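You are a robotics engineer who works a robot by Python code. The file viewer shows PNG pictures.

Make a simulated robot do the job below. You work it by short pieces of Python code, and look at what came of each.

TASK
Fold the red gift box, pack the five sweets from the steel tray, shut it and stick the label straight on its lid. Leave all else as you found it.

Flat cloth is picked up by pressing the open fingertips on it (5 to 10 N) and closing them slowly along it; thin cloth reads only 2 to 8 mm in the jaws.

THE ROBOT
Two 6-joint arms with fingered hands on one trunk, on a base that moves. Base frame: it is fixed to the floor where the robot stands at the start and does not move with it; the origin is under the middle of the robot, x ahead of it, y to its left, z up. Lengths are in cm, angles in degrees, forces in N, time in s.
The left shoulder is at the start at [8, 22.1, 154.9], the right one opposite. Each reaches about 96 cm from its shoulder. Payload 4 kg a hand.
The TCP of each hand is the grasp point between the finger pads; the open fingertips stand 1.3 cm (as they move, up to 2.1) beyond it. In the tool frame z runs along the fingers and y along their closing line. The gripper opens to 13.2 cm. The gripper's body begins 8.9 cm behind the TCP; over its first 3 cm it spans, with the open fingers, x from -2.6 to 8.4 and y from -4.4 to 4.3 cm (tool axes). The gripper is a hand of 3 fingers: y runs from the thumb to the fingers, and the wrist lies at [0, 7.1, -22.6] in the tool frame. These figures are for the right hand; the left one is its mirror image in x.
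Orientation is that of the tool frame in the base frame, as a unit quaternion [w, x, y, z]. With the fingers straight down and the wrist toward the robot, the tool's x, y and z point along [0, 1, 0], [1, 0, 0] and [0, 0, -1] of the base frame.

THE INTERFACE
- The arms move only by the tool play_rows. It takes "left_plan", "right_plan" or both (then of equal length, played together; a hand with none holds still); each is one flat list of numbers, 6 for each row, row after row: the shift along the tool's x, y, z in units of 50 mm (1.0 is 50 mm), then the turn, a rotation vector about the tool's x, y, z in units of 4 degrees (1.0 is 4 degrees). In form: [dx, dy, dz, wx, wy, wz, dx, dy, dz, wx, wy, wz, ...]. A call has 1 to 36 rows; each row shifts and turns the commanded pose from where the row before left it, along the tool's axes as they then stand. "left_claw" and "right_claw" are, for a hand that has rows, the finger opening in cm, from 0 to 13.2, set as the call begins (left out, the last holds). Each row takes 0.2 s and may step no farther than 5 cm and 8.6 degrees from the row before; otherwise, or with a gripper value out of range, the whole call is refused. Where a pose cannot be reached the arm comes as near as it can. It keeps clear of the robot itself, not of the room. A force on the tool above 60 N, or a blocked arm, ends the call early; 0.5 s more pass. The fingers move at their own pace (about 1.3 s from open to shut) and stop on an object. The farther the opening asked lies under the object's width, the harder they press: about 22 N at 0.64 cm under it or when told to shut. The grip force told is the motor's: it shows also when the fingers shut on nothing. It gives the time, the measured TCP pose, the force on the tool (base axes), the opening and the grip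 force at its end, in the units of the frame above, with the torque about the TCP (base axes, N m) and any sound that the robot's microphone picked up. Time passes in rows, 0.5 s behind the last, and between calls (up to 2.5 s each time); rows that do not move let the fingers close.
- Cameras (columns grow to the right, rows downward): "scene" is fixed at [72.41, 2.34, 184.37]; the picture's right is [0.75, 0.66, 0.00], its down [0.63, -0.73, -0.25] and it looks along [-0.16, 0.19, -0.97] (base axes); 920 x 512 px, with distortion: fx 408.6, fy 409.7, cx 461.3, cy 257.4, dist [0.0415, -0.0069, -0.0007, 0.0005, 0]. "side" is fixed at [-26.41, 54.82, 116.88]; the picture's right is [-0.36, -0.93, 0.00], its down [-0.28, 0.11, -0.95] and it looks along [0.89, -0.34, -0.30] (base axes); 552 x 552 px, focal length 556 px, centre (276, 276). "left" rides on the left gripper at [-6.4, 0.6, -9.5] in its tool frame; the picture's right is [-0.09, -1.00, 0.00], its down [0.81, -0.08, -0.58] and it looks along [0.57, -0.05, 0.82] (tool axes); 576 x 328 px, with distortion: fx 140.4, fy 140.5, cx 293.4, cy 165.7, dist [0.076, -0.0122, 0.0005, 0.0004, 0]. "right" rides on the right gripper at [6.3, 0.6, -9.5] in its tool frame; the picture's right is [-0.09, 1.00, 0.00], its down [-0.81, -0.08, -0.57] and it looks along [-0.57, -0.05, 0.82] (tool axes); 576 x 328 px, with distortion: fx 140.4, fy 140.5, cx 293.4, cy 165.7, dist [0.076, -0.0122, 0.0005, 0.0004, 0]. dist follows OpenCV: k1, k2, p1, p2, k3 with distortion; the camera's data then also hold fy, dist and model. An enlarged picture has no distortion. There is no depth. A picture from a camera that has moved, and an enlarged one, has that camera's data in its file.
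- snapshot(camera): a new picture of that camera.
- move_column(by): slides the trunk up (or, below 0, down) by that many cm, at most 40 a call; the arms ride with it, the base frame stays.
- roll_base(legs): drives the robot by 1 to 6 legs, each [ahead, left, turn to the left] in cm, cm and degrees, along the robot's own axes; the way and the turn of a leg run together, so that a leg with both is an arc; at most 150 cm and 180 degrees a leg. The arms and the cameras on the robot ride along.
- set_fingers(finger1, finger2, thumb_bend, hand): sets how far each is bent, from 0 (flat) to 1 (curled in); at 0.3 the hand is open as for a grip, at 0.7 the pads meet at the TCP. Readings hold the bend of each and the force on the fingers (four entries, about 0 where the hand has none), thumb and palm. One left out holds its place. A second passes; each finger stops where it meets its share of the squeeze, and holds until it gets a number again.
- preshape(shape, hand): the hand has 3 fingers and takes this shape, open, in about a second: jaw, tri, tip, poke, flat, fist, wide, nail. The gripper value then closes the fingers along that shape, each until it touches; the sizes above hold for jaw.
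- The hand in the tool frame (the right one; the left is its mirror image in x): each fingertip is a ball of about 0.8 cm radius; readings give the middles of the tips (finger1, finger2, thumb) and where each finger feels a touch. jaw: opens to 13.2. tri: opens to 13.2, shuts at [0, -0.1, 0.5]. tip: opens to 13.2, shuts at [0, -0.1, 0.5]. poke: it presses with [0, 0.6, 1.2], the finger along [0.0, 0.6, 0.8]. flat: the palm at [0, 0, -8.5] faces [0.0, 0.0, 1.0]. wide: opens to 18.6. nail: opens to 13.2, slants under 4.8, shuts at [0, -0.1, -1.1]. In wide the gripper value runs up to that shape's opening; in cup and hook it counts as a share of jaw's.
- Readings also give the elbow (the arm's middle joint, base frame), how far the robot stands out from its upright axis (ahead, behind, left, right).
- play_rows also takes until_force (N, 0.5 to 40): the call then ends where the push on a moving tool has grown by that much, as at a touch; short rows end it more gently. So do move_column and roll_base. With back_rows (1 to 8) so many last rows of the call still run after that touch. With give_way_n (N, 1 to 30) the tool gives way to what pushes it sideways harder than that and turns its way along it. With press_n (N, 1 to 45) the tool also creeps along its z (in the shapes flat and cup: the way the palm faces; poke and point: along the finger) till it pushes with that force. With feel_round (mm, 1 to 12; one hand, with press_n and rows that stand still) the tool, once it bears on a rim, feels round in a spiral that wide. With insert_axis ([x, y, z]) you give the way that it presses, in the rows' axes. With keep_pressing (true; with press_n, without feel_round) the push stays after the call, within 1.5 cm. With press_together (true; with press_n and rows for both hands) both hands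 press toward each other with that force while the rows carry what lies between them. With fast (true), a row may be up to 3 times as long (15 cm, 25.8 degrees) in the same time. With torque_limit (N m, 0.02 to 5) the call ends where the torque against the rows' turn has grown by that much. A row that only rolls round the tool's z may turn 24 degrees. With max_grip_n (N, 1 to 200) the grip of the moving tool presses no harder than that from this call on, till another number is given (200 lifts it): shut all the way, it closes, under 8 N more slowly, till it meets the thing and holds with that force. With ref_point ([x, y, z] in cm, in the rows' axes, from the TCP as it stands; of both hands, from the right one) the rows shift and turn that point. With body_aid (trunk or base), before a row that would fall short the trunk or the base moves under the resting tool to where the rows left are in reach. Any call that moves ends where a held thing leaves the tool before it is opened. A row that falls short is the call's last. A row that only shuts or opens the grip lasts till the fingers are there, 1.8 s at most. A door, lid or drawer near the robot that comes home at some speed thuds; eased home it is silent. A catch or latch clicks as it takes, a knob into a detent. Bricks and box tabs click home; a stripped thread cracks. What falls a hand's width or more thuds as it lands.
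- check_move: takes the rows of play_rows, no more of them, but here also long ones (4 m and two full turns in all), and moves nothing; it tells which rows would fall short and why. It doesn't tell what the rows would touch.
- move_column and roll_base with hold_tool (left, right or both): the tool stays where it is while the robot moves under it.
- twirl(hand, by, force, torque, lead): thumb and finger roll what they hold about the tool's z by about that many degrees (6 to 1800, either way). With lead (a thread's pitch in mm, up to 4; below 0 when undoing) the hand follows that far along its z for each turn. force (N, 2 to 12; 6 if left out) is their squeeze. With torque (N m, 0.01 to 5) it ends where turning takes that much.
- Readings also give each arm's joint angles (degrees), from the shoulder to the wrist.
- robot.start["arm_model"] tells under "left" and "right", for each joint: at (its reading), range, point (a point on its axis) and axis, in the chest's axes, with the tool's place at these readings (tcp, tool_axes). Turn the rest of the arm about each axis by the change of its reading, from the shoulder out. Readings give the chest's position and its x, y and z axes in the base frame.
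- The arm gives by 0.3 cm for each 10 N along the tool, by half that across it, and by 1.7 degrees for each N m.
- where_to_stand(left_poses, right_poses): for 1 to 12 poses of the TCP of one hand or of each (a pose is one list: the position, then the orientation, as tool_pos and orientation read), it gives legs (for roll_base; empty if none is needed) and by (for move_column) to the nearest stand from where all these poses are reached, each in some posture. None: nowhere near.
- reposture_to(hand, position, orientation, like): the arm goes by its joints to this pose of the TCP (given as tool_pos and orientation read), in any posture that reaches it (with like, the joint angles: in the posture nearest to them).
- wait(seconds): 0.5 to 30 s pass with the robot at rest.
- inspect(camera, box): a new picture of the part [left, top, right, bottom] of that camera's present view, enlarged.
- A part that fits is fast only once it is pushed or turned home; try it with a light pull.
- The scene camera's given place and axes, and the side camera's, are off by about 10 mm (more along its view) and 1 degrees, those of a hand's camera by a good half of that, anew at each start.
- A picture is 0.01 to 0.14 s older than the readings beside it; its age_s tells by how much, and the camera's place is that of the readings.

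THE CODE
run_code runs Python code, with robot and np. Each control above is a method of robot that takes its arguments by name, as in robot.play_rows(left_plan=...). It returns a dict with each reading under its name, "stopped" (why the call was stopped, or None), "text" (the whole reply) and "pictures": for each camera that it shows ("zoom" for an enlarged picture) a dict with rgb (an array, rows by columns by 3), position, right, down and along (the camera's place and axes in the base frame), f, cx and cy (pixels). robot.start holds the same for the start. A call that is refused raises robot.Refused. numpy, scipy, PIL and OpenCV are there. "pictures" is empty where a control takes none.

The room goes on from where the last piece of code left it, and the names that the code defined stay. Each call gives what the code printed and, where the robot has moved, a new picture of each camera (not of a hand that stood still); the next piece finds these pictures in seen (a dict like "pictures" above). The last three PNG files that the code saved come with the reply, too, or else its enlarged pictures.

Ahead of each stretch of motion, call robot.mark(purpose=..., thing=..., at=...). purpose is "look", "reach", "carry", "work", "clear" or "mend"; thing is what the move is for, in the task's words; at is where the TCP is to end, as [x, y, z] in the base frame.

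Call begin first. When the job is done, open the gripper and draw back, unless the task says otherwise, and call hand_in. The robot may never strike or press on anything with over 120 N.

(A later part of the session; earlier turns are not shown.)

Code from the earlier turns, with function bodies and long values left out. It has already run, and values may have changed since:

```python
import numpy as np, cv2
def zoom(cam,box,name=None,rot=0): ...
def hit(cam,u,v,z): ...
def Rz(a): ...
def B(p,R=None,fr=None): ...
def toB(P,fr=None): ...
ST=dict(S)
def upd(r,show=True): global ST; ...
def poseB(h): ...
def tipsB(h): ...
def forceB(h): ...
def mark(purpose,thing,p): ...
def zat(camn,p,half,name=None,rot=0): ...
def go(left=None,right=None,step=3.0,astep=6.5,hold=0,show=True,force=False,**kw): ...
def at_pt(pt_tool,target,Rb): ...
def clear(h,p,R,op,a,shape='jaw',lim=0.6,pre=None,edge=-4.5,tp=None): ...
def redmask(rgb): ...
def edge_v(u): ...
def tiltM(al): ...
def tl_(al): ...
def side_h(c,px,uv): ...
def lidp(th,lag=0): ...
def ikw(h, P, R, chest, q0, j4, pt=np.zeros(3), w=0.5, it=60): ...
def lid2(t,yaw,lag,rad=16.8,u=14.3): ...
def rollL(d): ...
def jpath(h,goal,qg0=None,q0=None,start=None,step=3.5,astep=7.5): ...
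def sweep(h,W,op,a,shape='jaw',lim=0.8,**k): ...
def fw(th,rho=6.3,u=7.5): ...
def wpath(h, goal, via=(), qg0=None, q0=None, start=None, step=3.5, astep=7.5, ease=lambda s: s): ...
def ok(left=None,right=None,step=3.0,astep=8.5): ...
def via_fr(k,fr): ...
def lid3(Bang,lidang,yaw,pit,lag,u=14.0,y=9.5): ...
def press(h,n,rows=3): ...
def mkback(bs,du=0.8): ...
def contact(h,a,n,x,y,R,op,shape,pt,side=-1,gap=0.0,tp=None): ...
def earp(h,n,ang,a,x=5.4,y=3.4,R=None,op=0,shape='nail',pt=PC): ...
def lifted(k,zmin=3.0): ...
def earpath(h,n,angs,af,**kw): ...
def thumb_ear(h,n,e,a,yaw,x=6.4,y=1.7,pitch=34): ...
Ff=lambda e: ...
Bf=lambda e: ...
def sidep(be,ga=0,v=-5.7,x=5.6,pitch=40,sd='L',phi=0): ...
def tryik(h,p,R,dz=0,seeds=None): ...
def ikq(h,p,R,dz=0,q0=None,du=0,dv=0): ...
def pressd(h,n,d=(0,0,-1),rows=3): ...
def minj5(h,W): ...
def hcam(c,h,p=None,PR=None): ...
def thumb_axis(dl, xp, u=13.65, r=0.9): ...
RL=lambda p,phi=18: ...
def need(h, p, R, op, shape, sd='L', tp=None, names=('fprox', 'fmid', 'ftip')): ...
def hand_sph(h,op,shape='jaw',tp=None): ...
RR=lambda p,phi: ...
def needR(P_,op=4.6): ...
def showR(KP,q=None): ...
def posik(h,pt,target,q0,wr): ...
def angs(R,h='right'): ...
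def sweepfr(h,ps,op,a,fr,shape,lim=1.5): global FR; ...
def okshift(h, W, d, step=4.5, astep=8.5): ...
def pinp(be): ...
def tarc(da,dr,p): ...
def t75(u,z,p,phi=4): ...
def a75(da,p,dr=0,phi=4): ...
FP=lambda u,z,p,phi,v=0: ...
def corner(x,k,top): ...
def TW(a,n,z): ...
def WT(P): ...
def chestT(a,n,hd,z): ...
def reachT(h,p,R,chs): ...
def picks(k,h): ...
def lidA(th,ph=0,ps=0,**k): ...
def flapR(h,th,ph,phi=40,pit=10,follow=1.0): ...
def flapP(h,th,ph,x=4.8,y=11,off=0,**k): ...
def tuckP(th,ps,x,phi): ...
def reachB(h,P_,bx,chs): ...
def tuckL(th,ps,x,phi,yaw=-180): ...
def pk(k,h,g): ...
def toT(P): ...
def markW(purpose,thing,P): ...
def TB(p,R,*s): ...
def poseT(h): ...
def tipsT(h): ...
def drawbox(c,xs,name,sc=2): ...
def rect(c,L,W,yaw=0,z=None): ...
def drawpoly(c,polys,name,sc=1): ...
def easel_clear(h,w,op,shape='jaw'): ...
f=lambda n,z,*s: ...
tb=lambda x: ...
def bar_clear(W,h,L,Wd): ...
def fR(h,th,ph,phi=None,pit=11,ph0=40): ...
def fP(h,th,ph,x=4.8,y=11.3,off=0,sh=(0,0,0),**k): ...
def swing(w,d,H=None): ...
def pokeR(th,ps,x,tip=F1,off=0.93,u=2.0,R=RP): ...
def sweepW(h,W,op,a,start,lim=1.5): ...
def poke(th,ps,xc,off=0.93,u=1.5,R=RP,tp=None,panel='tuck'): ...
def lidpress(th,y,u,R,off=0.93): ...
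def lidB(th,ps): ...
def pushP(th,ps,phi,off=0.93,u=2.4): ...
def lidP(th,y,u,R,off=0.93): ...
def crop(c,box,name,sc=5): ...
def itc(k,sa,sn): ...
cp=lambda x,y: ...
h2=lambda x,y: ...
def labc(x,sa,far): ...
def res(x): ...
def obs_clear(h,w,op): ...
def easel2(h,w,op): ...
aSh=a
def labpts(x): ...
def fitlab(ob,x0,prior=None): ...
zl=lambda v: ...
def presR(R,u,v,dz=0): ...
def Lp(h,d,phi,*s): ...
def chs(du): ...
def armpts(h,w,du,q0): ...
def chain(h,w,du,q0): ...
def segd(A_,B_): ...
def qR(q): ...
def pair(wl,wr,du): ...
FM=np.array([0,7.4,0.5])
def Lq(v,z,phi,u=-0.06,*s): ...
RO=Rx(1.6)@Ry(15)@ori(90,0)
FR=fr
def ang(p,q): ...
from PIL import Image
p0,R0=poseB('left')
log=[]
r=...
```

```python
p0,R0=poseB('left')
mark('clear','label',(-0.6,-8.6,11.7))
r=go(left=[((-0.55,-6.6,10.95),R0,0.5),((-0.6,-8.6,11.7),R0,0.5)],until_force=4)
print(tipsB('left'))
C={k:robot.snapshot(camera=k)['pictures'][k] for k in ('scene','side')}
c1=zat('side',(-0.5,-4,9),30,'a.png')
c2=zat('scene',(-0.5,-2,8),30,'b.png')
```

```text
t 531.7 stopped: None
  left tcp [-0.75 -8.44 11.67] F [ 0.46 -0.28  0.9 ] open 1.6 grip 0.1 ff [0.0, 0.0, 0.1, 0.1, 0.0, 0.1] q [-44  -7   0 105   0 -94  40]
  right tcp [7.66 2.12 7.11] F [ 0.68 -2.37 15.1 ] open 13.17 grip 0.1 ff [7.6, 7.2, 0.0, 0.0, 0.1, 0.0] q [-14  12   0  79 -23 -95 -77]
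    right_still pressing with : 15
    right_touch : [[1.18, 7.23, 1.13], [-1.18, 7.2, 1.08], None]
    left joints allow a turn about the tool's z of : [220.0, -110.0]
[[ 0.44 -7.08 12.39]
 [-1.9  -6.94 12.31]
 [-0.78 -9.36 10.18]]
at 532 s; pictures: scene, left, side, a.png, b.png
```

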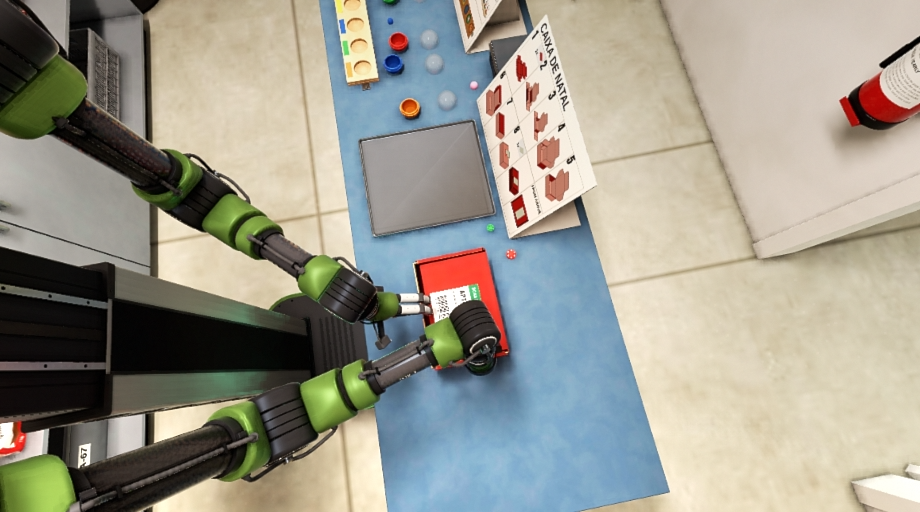

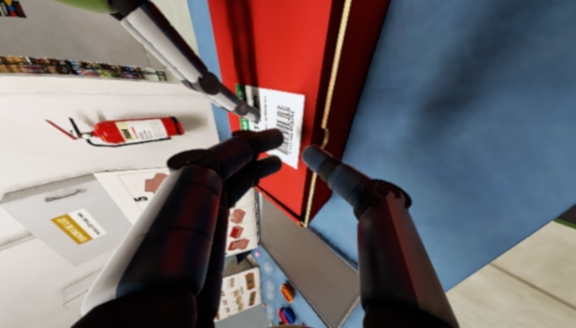

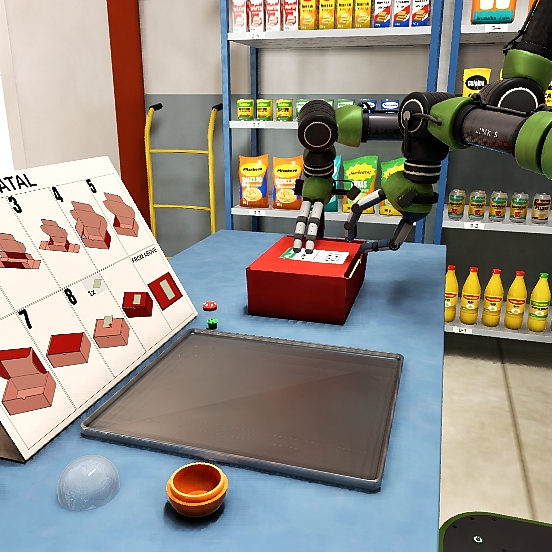

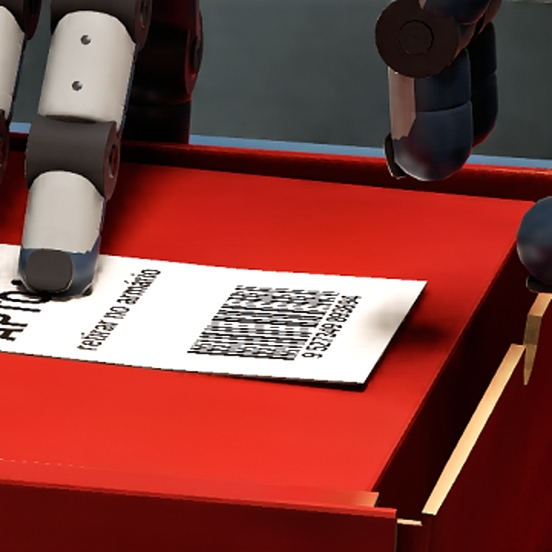

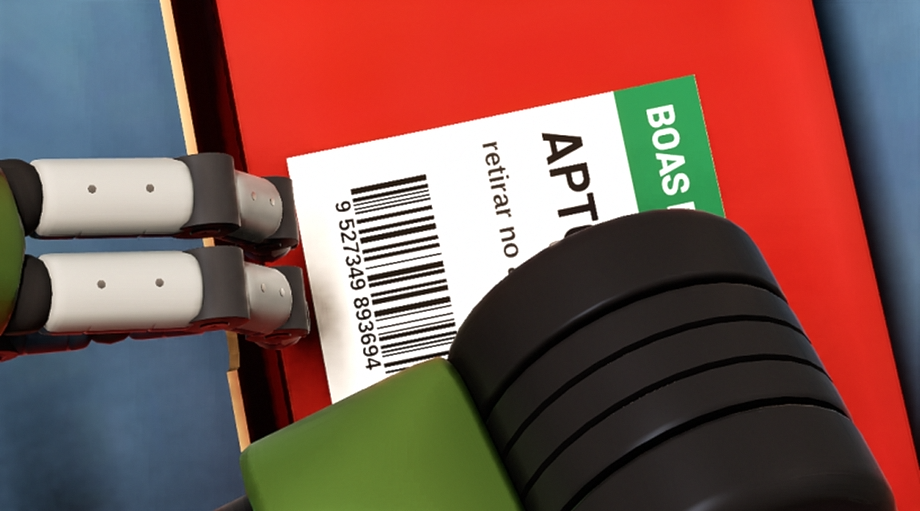

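```python
pL,RL=poseB('left');pR,RR=poseB('right')
tR1=at_pt(FM,(0.36,1.2,10.3),RO);tR2=at_pt(FM,(0.2,-4.4,9.9),RO);tR3=at_pt(FM,(0.2,-4.4,8.2),RO)
for t in (tR1,tR2,tR3): print(t[0],clear('right',t[0],t[1],13.2,aSh,lim=1.0,edge=-30))
L=[((-9,-13,16.5),RL),((-24,-13,22),RL)]
for t in L: print(clear('left',np.array(t[0]),t[1],13.2,aSh,lim=2.0,edge=-30))
mark('reach','label',tR2[0])
r=go(left=L,right=[tR1,tR2],left_claw=13.2,step=2.5)
print(tipsB('right'))
mark('work','label',at_pt(FM,(0.2,-4.4,8.75),RO)[0])
r=go(right=[(tR3[0],RO,0.4)],until_force=5)
r=pressd('right',15,rows=5)
print(tipsB('right'))
C={k:robot.snapshot(camera=k)['pictures'][k] for k in ('scene','side')}
c1=zat('side',(-0.5,-1,8.5),40,'a.png')
c2=zat('scene',(-0.5,-1,8),45,'b.png')
```

```text
[7.64 1.24 8.87] {}
[ 7.48 -4.36  8.47] {}
[ 7.48 -4.36  6.77] {'lid': ('ftip', -0.4)}
{}
{}
t 535.2 stopped: None
  left tcp [-23.95 -12.85  21.87] F [-1.   -0.01 -0.1 ] open 13.09 grip 0.0 ff [0.0, 0.1, 0.1, 0.0, 0.0, 0.0] q [   0  -27    0  138    2 -108   -3]
  right tcp [ 7.32 -4.55  7.81] F [-0.2  0.1 -0.3] open 13.17 grip 0.1 ff [0.0, 0.0, 0.0, 0.0, 0.0, 0.0] q [ -19    3    0   92  -26 -102  -74]
    left joints allow a turn about the tool's z of : [170.0, -40.0]
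    right joints allow a turn about the tool's z of : [20.0, -90.0]
[[-0.09 -5.75  8.86]
 [-0.05 -3.32  8.94]
 [14.51 -4.57  5.75]]
t 536.7 stopped: stopped in row 3 (right hand): the force on the tool changed by as much as was asked; the commanded pose now lies on the row's line, as far along as the tool got
  left tcp [-23.9  -12.87  21.82] F [ 0.3  0.1 -0.8] open 13.09 grip 0.1 ff [0.0, 0.1, 0.1, 0.0, 0.1, 0.0] q [   0  -27    0  138    2 -108   -3]
  right tcp [ 7.45 -4.48  7.28] F [-0.61 -0.85  2.1 ] open 13.1 grip 0.0 ff [0.9, 1.1, 0.0, 0.0, 0.1, 0.0] q [-18   3   0  91 -24 -99 -75]
    right_touch : [[1.2, 7.26, 1.09], [-1.21, 7.3, 1.17], None]
    right joints allow a turn about the tool's z of : [30.0, -90.0]
    stopped in row 3 (right hand) : the force on the tool changed by as much as was asked; the commanded pose now lies on the row's line, as far along as the tool got
t 538.4 stopped: None
  left tcp [-23.89 -13.1   22.12] F [1.46 0.23 0.4 ] open 13.09 grip 0.0 ff [0.1, 0.0, 0.0, 0.0, 0.0, 0.0] q [   0  -27    0  138    2 -108   -3]
  right tcp [ 7.57 -4.37  6.93] F [ 0.96  0.23 12.3 ] open 13.17 grip 0.1 ff [6.6, 6.0, 0.1, 0.1, 0.0, 0.1] q [-17   2   0  91 -23 -98 -75]
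    left_mean force : [-0.1, -0.1, -0.12]
    right_mean force : [1.0, -1.26, 9.55]
    right_still pressing with : 15
    right_touch : [[1.17, 7.43, 1.02], [-1.18, 7.4, 0.97], None]
    right joints allow a turn about the tool's z of : [30.0, -90.0]
[[ 0.18 -5.67  8.62]
 [ 0.19 -3.21  8.63]
 [14.63 -4.28  4.46]]
at 538 s; pictures: scene, right, left, side, a.png, b.png
```

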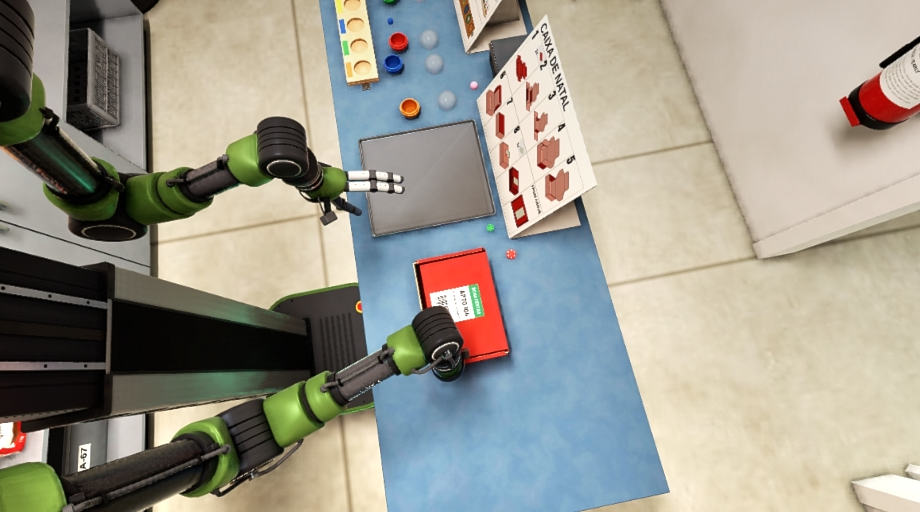

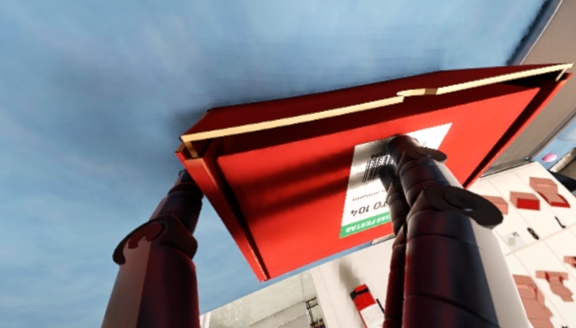

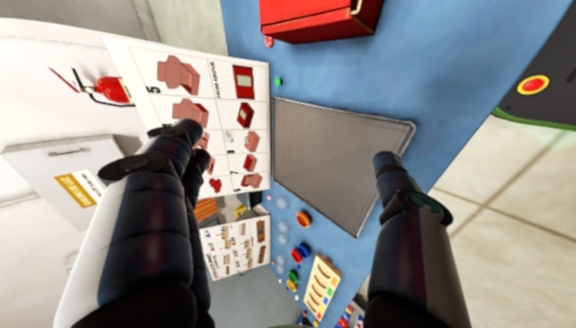

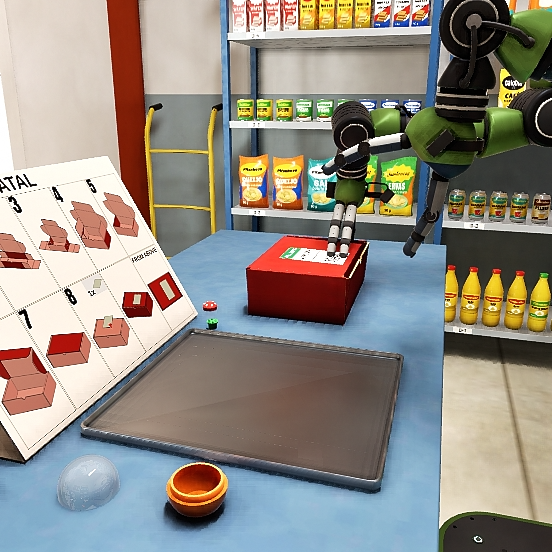

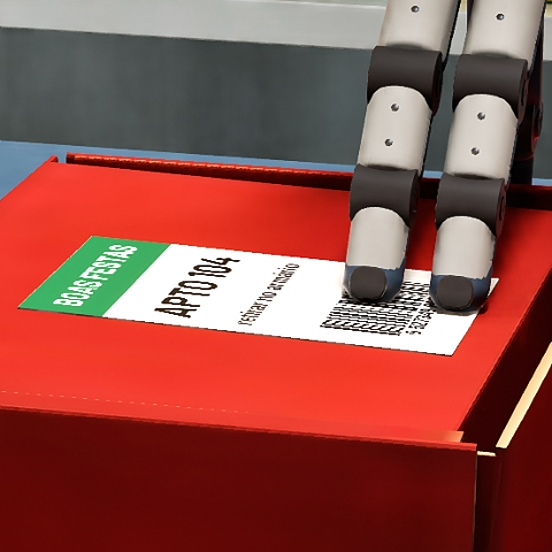

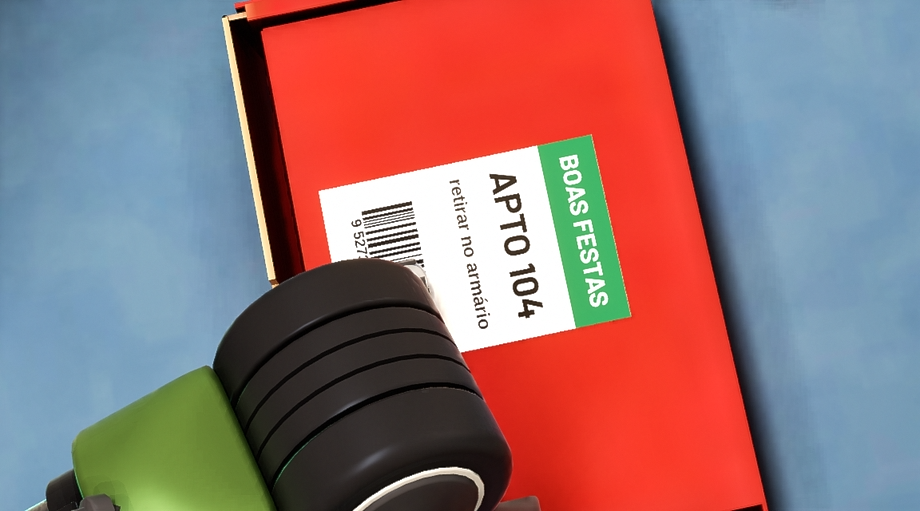

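```python
C={k:robot.snapshot(camera=k)['pictures'][k] for k in ('scene','side')}
c1=zat('side',(-3.0,-0.6,8.2),46,'a.png')
c2=zat('right',(2.5,-1,8.2),50,'b.png')
z=zoom('side',[85,240,195,350],'c.png')
```

```text
at 538 s; pictures: a.png, b.png, c.png
```

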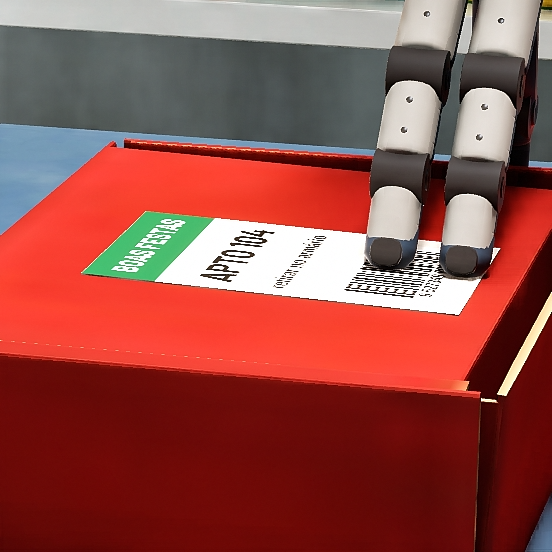

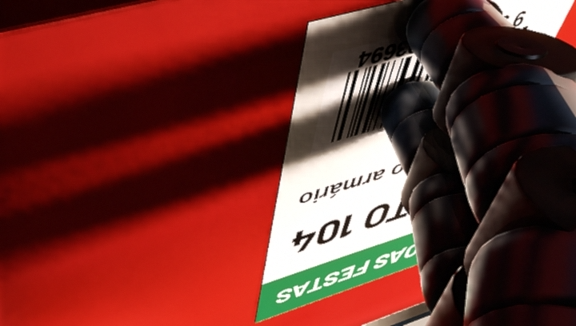

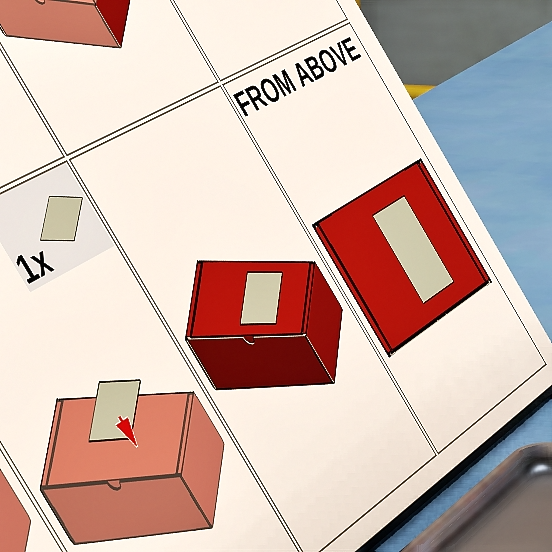

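```python
r=robot.wait(seconds=0.5);upd(r,show=False);print(r['right_mean force'],r['right_finger forces'])
t1=at_pt(FM,(0.2,-3.6,10.0),RO);t2=at_pt(FM,(0.2,0.7,10.1),RO);t3=at_pt(FM,(0.2,1.3,9.6),RO);t4=at_pt(FM,(0.2,1.3,8.4),RO)
mark('work','label',at_pt(FM,(0.2,1.3,8.8),RO)[0])
r=go(right=[t1,t2,t3],step=2.0,show=False);print(r['stopped'],tipsB('right'))
r=go(right=[(t4[0],RO,0.4)],until_force=5,show=False);print(r['stopped'],tipsB('right'))
r=pressd('right',24,rows=9)
print(tipsB('right'))
C={k:robot.snapshot(camera=k)['pictures'][k] for k in ('scene','side')}
c1=zat('side',(-3.0,-0.6,8.2),46,'a.png')
c2=zat('right',(2.5,-1,8.2),55,'b.png')
```

```text
[0.46, -0.88, 13.16] [7.6, 6.5, 0.0, 0.1, 0.0, 0.0]
None [[ 0.35  0.1   8.96]
 [ 0.37  2.4   8.9 ]
 [14.9   1.3   5.52]]
stopped in row 2 (right hand): the force on the tool changed by as much as was asked; the commanded pose now lies on the row's line, as far along as the tool got [[ 0.3   0.26  8.98]
 [ 0.32  2.59  8.91]
 [14.79  1.49  5.26]]
t 544.2 stopped: None
  left tcp [-23.89 -13.08  22.16] F [ 0.35 -0.62  0.9 ] open 13.09 grip 0.0 ff [0.1, 0.0, 0.1, 0.0, 0.0, 0.0] q [   0  -27    0  138    2 -108   -3]
  right tcp [7.74 1.39 6.99] F [ 4.42 -3.8  23.3 ] open 13.17 grip 0.0 ff [12.6, 11.3, 0.0, 0.0, 0.1, 0.1] q [-14  12   0  79 -23 -95 -77]
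    left_mean force : [0.15, 0.05, -0.14]
    right_mean force : [2.46, -4.75, 17.89]
    right_still pressing with : 24
    right_touch : [[1.22, 7.36, 0.91], [-1.07, 7.46, 0.94], None]
    right joints allow a turn about the tool's z of : [50.0, -90.0]
[[ 0.26  0.07  8.71]
 [ 0.29  2.42  8.76]
 [14.76  1.46  4.42]]
at 544 s; pictures: scene, right, side, a.png, b.png
```

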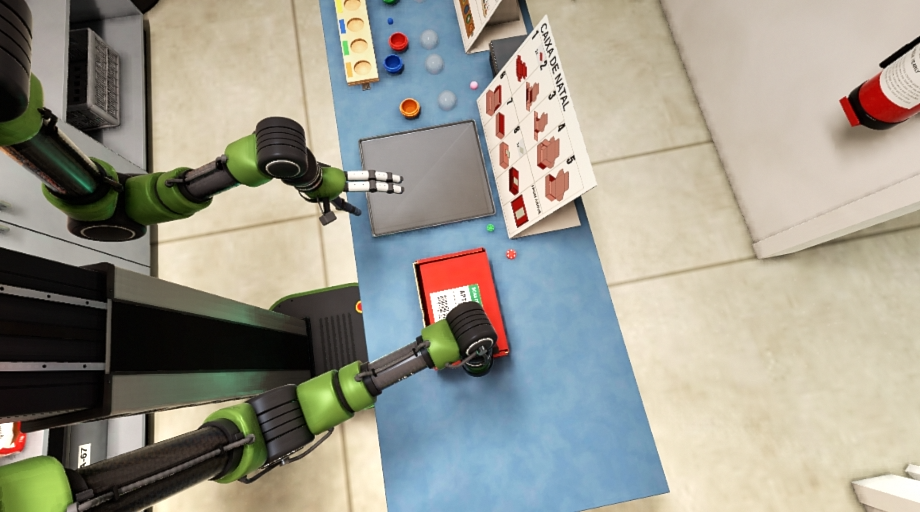

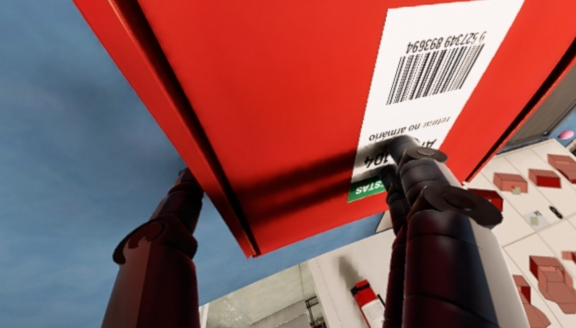

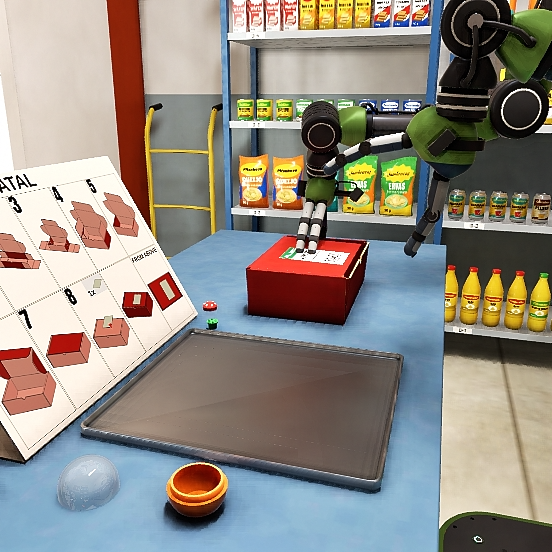

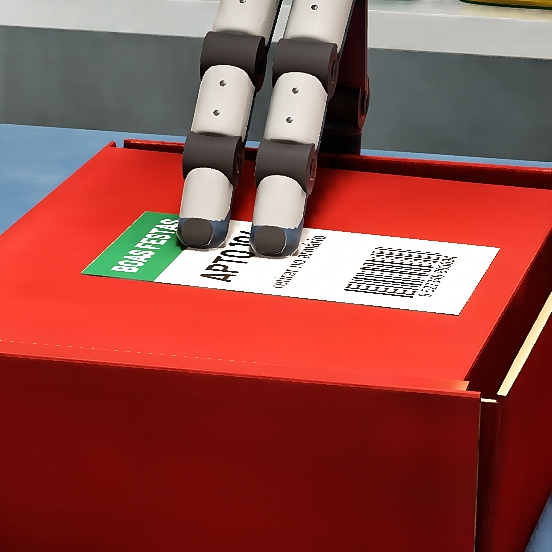

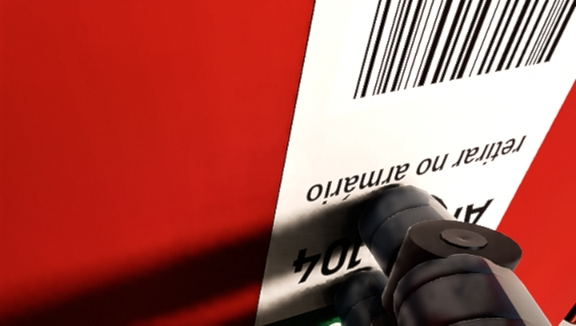

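```python
pR,RR=poseB('right')
W=[((8.4,1.2,13.0),RO),((15,-3.5,19),RO),((25,-10,22),RO)]
for t in W: print(clear('right',np.array(t[0]),t[1],13.2,aSh,lim=1.5,edge=-30))
mark('clear','label',W[-1][0])
r=go(right=W,step=3.0)
C={k:robot.snapshot(camera=k)['pictures'][k] for k in ('scene','side')}
cS=zat('scene',(0,0,8),68,'a.png')
cD=zat('side',(-3,0,6),72,'b.png')
```

```text
{}
{}
{}
t 547.9 stopped: None
  left tcp [-23.8  -12.93  21.99] F [ 0.44 -0.42  0.  ] open 13.09 grip 0.1 ff [0.0, 0.0, 0.0, 0.1, 0.1, 0.0] q [   0  -27    0  138    2 -108   -3]
  right tcp [ 23.93 -10.1   21.82] F [ 0.28 -0.04 -1.1 ] open 13.16 grip 0.1 ff [0.0, 0.0, 0.0, 0.0, 0.0, 0.1] q [   5   -4    0  123  -31 -112 -108]
    right joints allow a turn about the tool's z of : [0.0, -70.0]
at 548 s; pictures: scene, right, side, a.png, b.png
```

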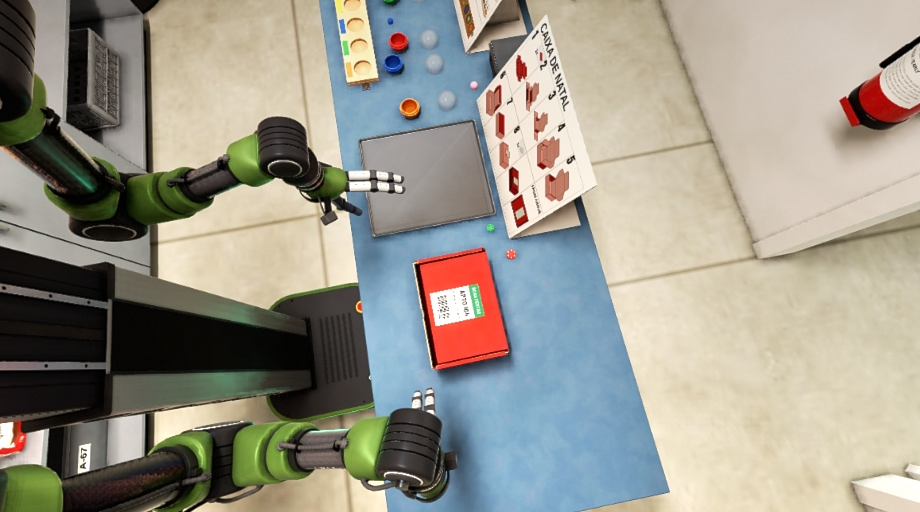

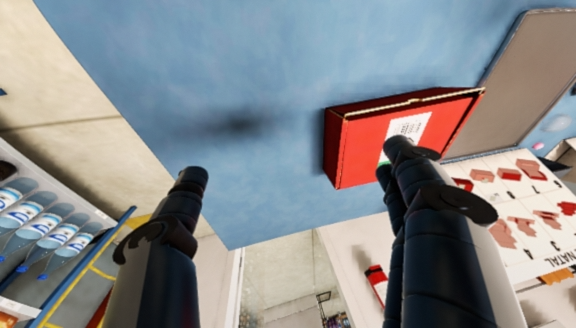

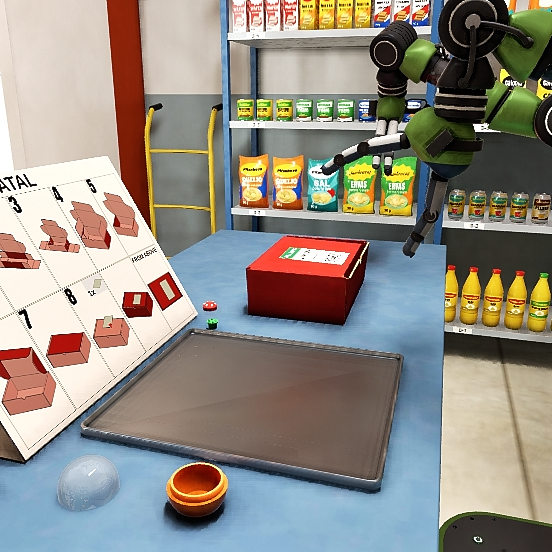

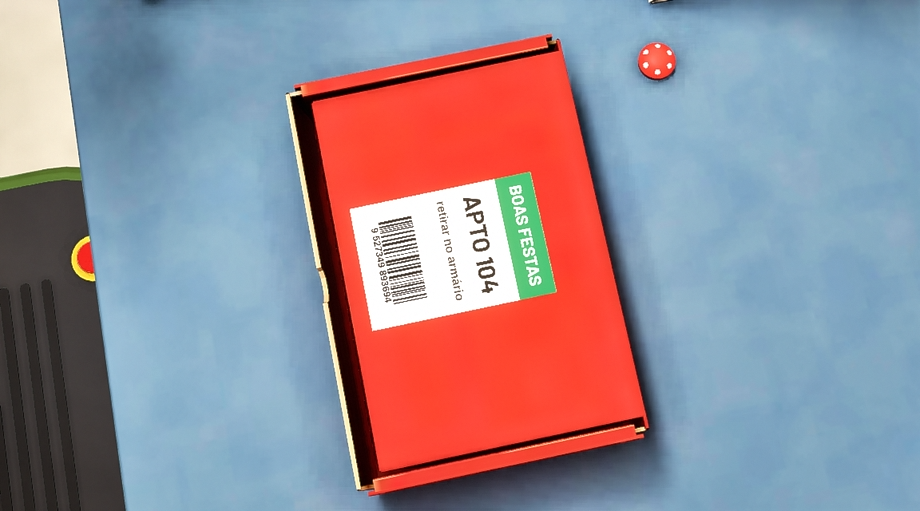

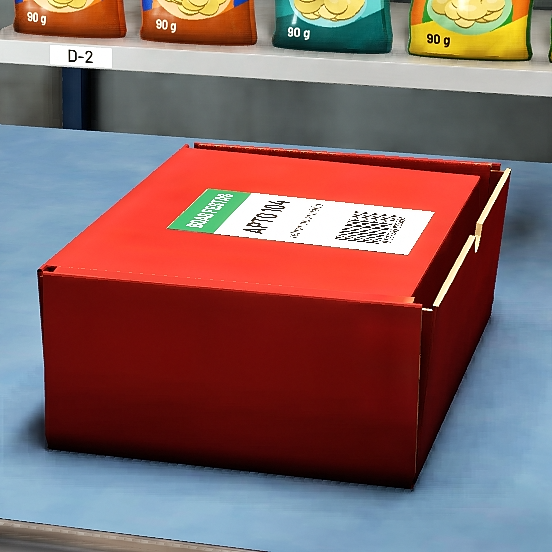

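```python
def P(x,y,z): return toB(hit(cS,x,y,B((0,0,z))[2]))
lab=[P(350,208,7.97),P(530,172,8.25),P(556,292,8.25),P(372,331,7.97)]
lid=[P(311,101,7.9),P(561,50,8.34),P(647,416,8.34),P(379,471,7.9)]
ang=lambda a,b: round(float(np.degrees(np.arctan2(b[1]-a[1],b[0]-a[0]))),2)
for n,q in (('label',lab),('lid',lid)):
    print(n,np.round(q,2).tolist(),'centre',np.mean(q,axis=0),'edges',ang(q[0],q[1]),ang(q[3],q[2]),ang(q[0],q[3]),ang(q[1],q[2]))
a0=zat('side',(-3,0,6),72)['rgb'].astype(float)
r=robot.wait(seconds=5)
C={k:robot.snapshot(camera=k)['pictures'][k] for k in ('scene','side')}
a1=zat('side',(-3,0,6),72,'c.png')['rgb'].astype(float)
print('change after 5 s',np.abs(a1-a0).mean(),(np.abs(a1-a0).max(axis=2)>60).sum())
s0=robot.start['pictures']
Image.fromarray(np.vstack([s0['scene']['rgb'],C['scene']['rgb']])).save('a.png')
Image.fromarray(np.hstack([s0['side']['rgb'],C['side']['rgb']])).save('b.png')
```

```text
label [[-4.4, -6.23, 7.97], [-4.33, 5.14, 8.25], [3.25, 5.13, 8.25], [3.29, -6.29, 7.97]] centre [-0.55 -0.56  8.11] edges 89.63 90.18 -0.43 -0.09
lid [[-11.63, -7.41, 7.9], [-11.6, 8.71, 8.34], [11.54, 8.85, 8.34], [11.46, -7.4, 7.9]] centre [-0.06  0.69  8.12] edges 89.91 89.69 0.02 0.35
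change after 5 s 1.2826535479241057 0
at 553 s; pictures: scene, side, c.png, a.png, b.png
```

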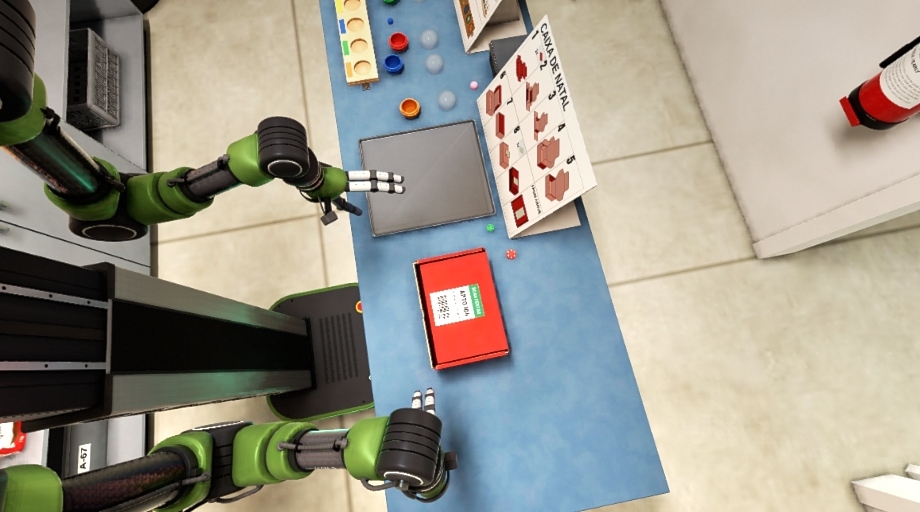

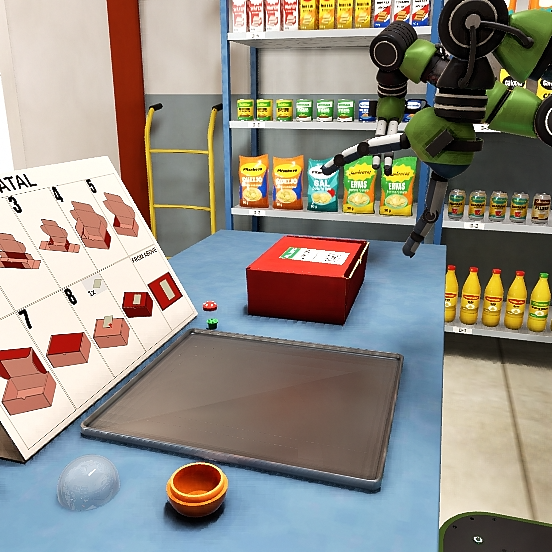

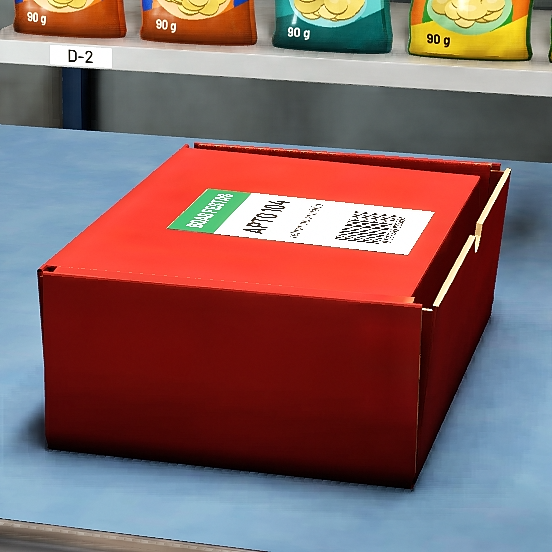

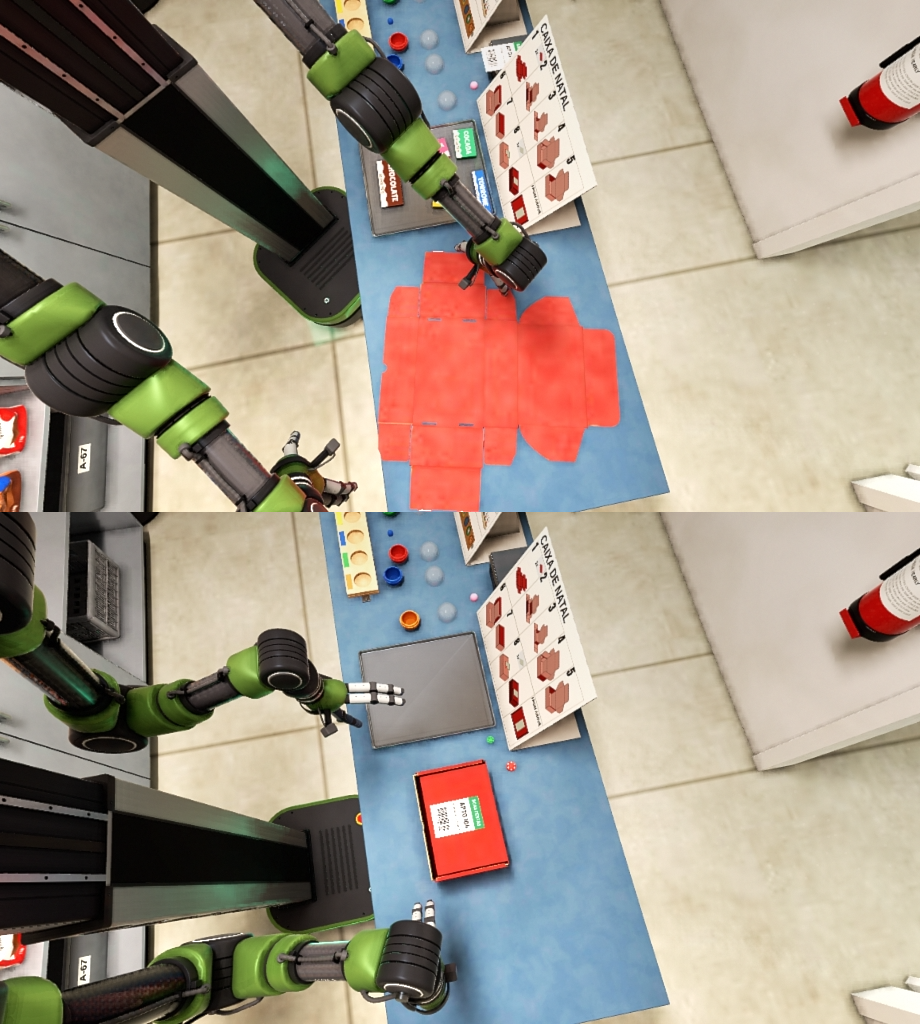

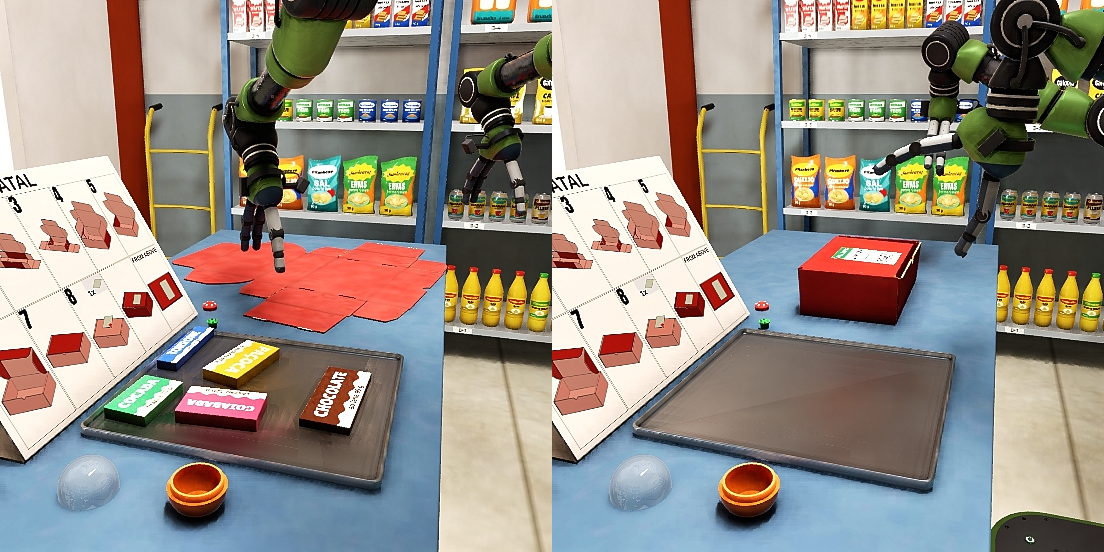

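Request:
hand_in()

```text
Handed in.
```

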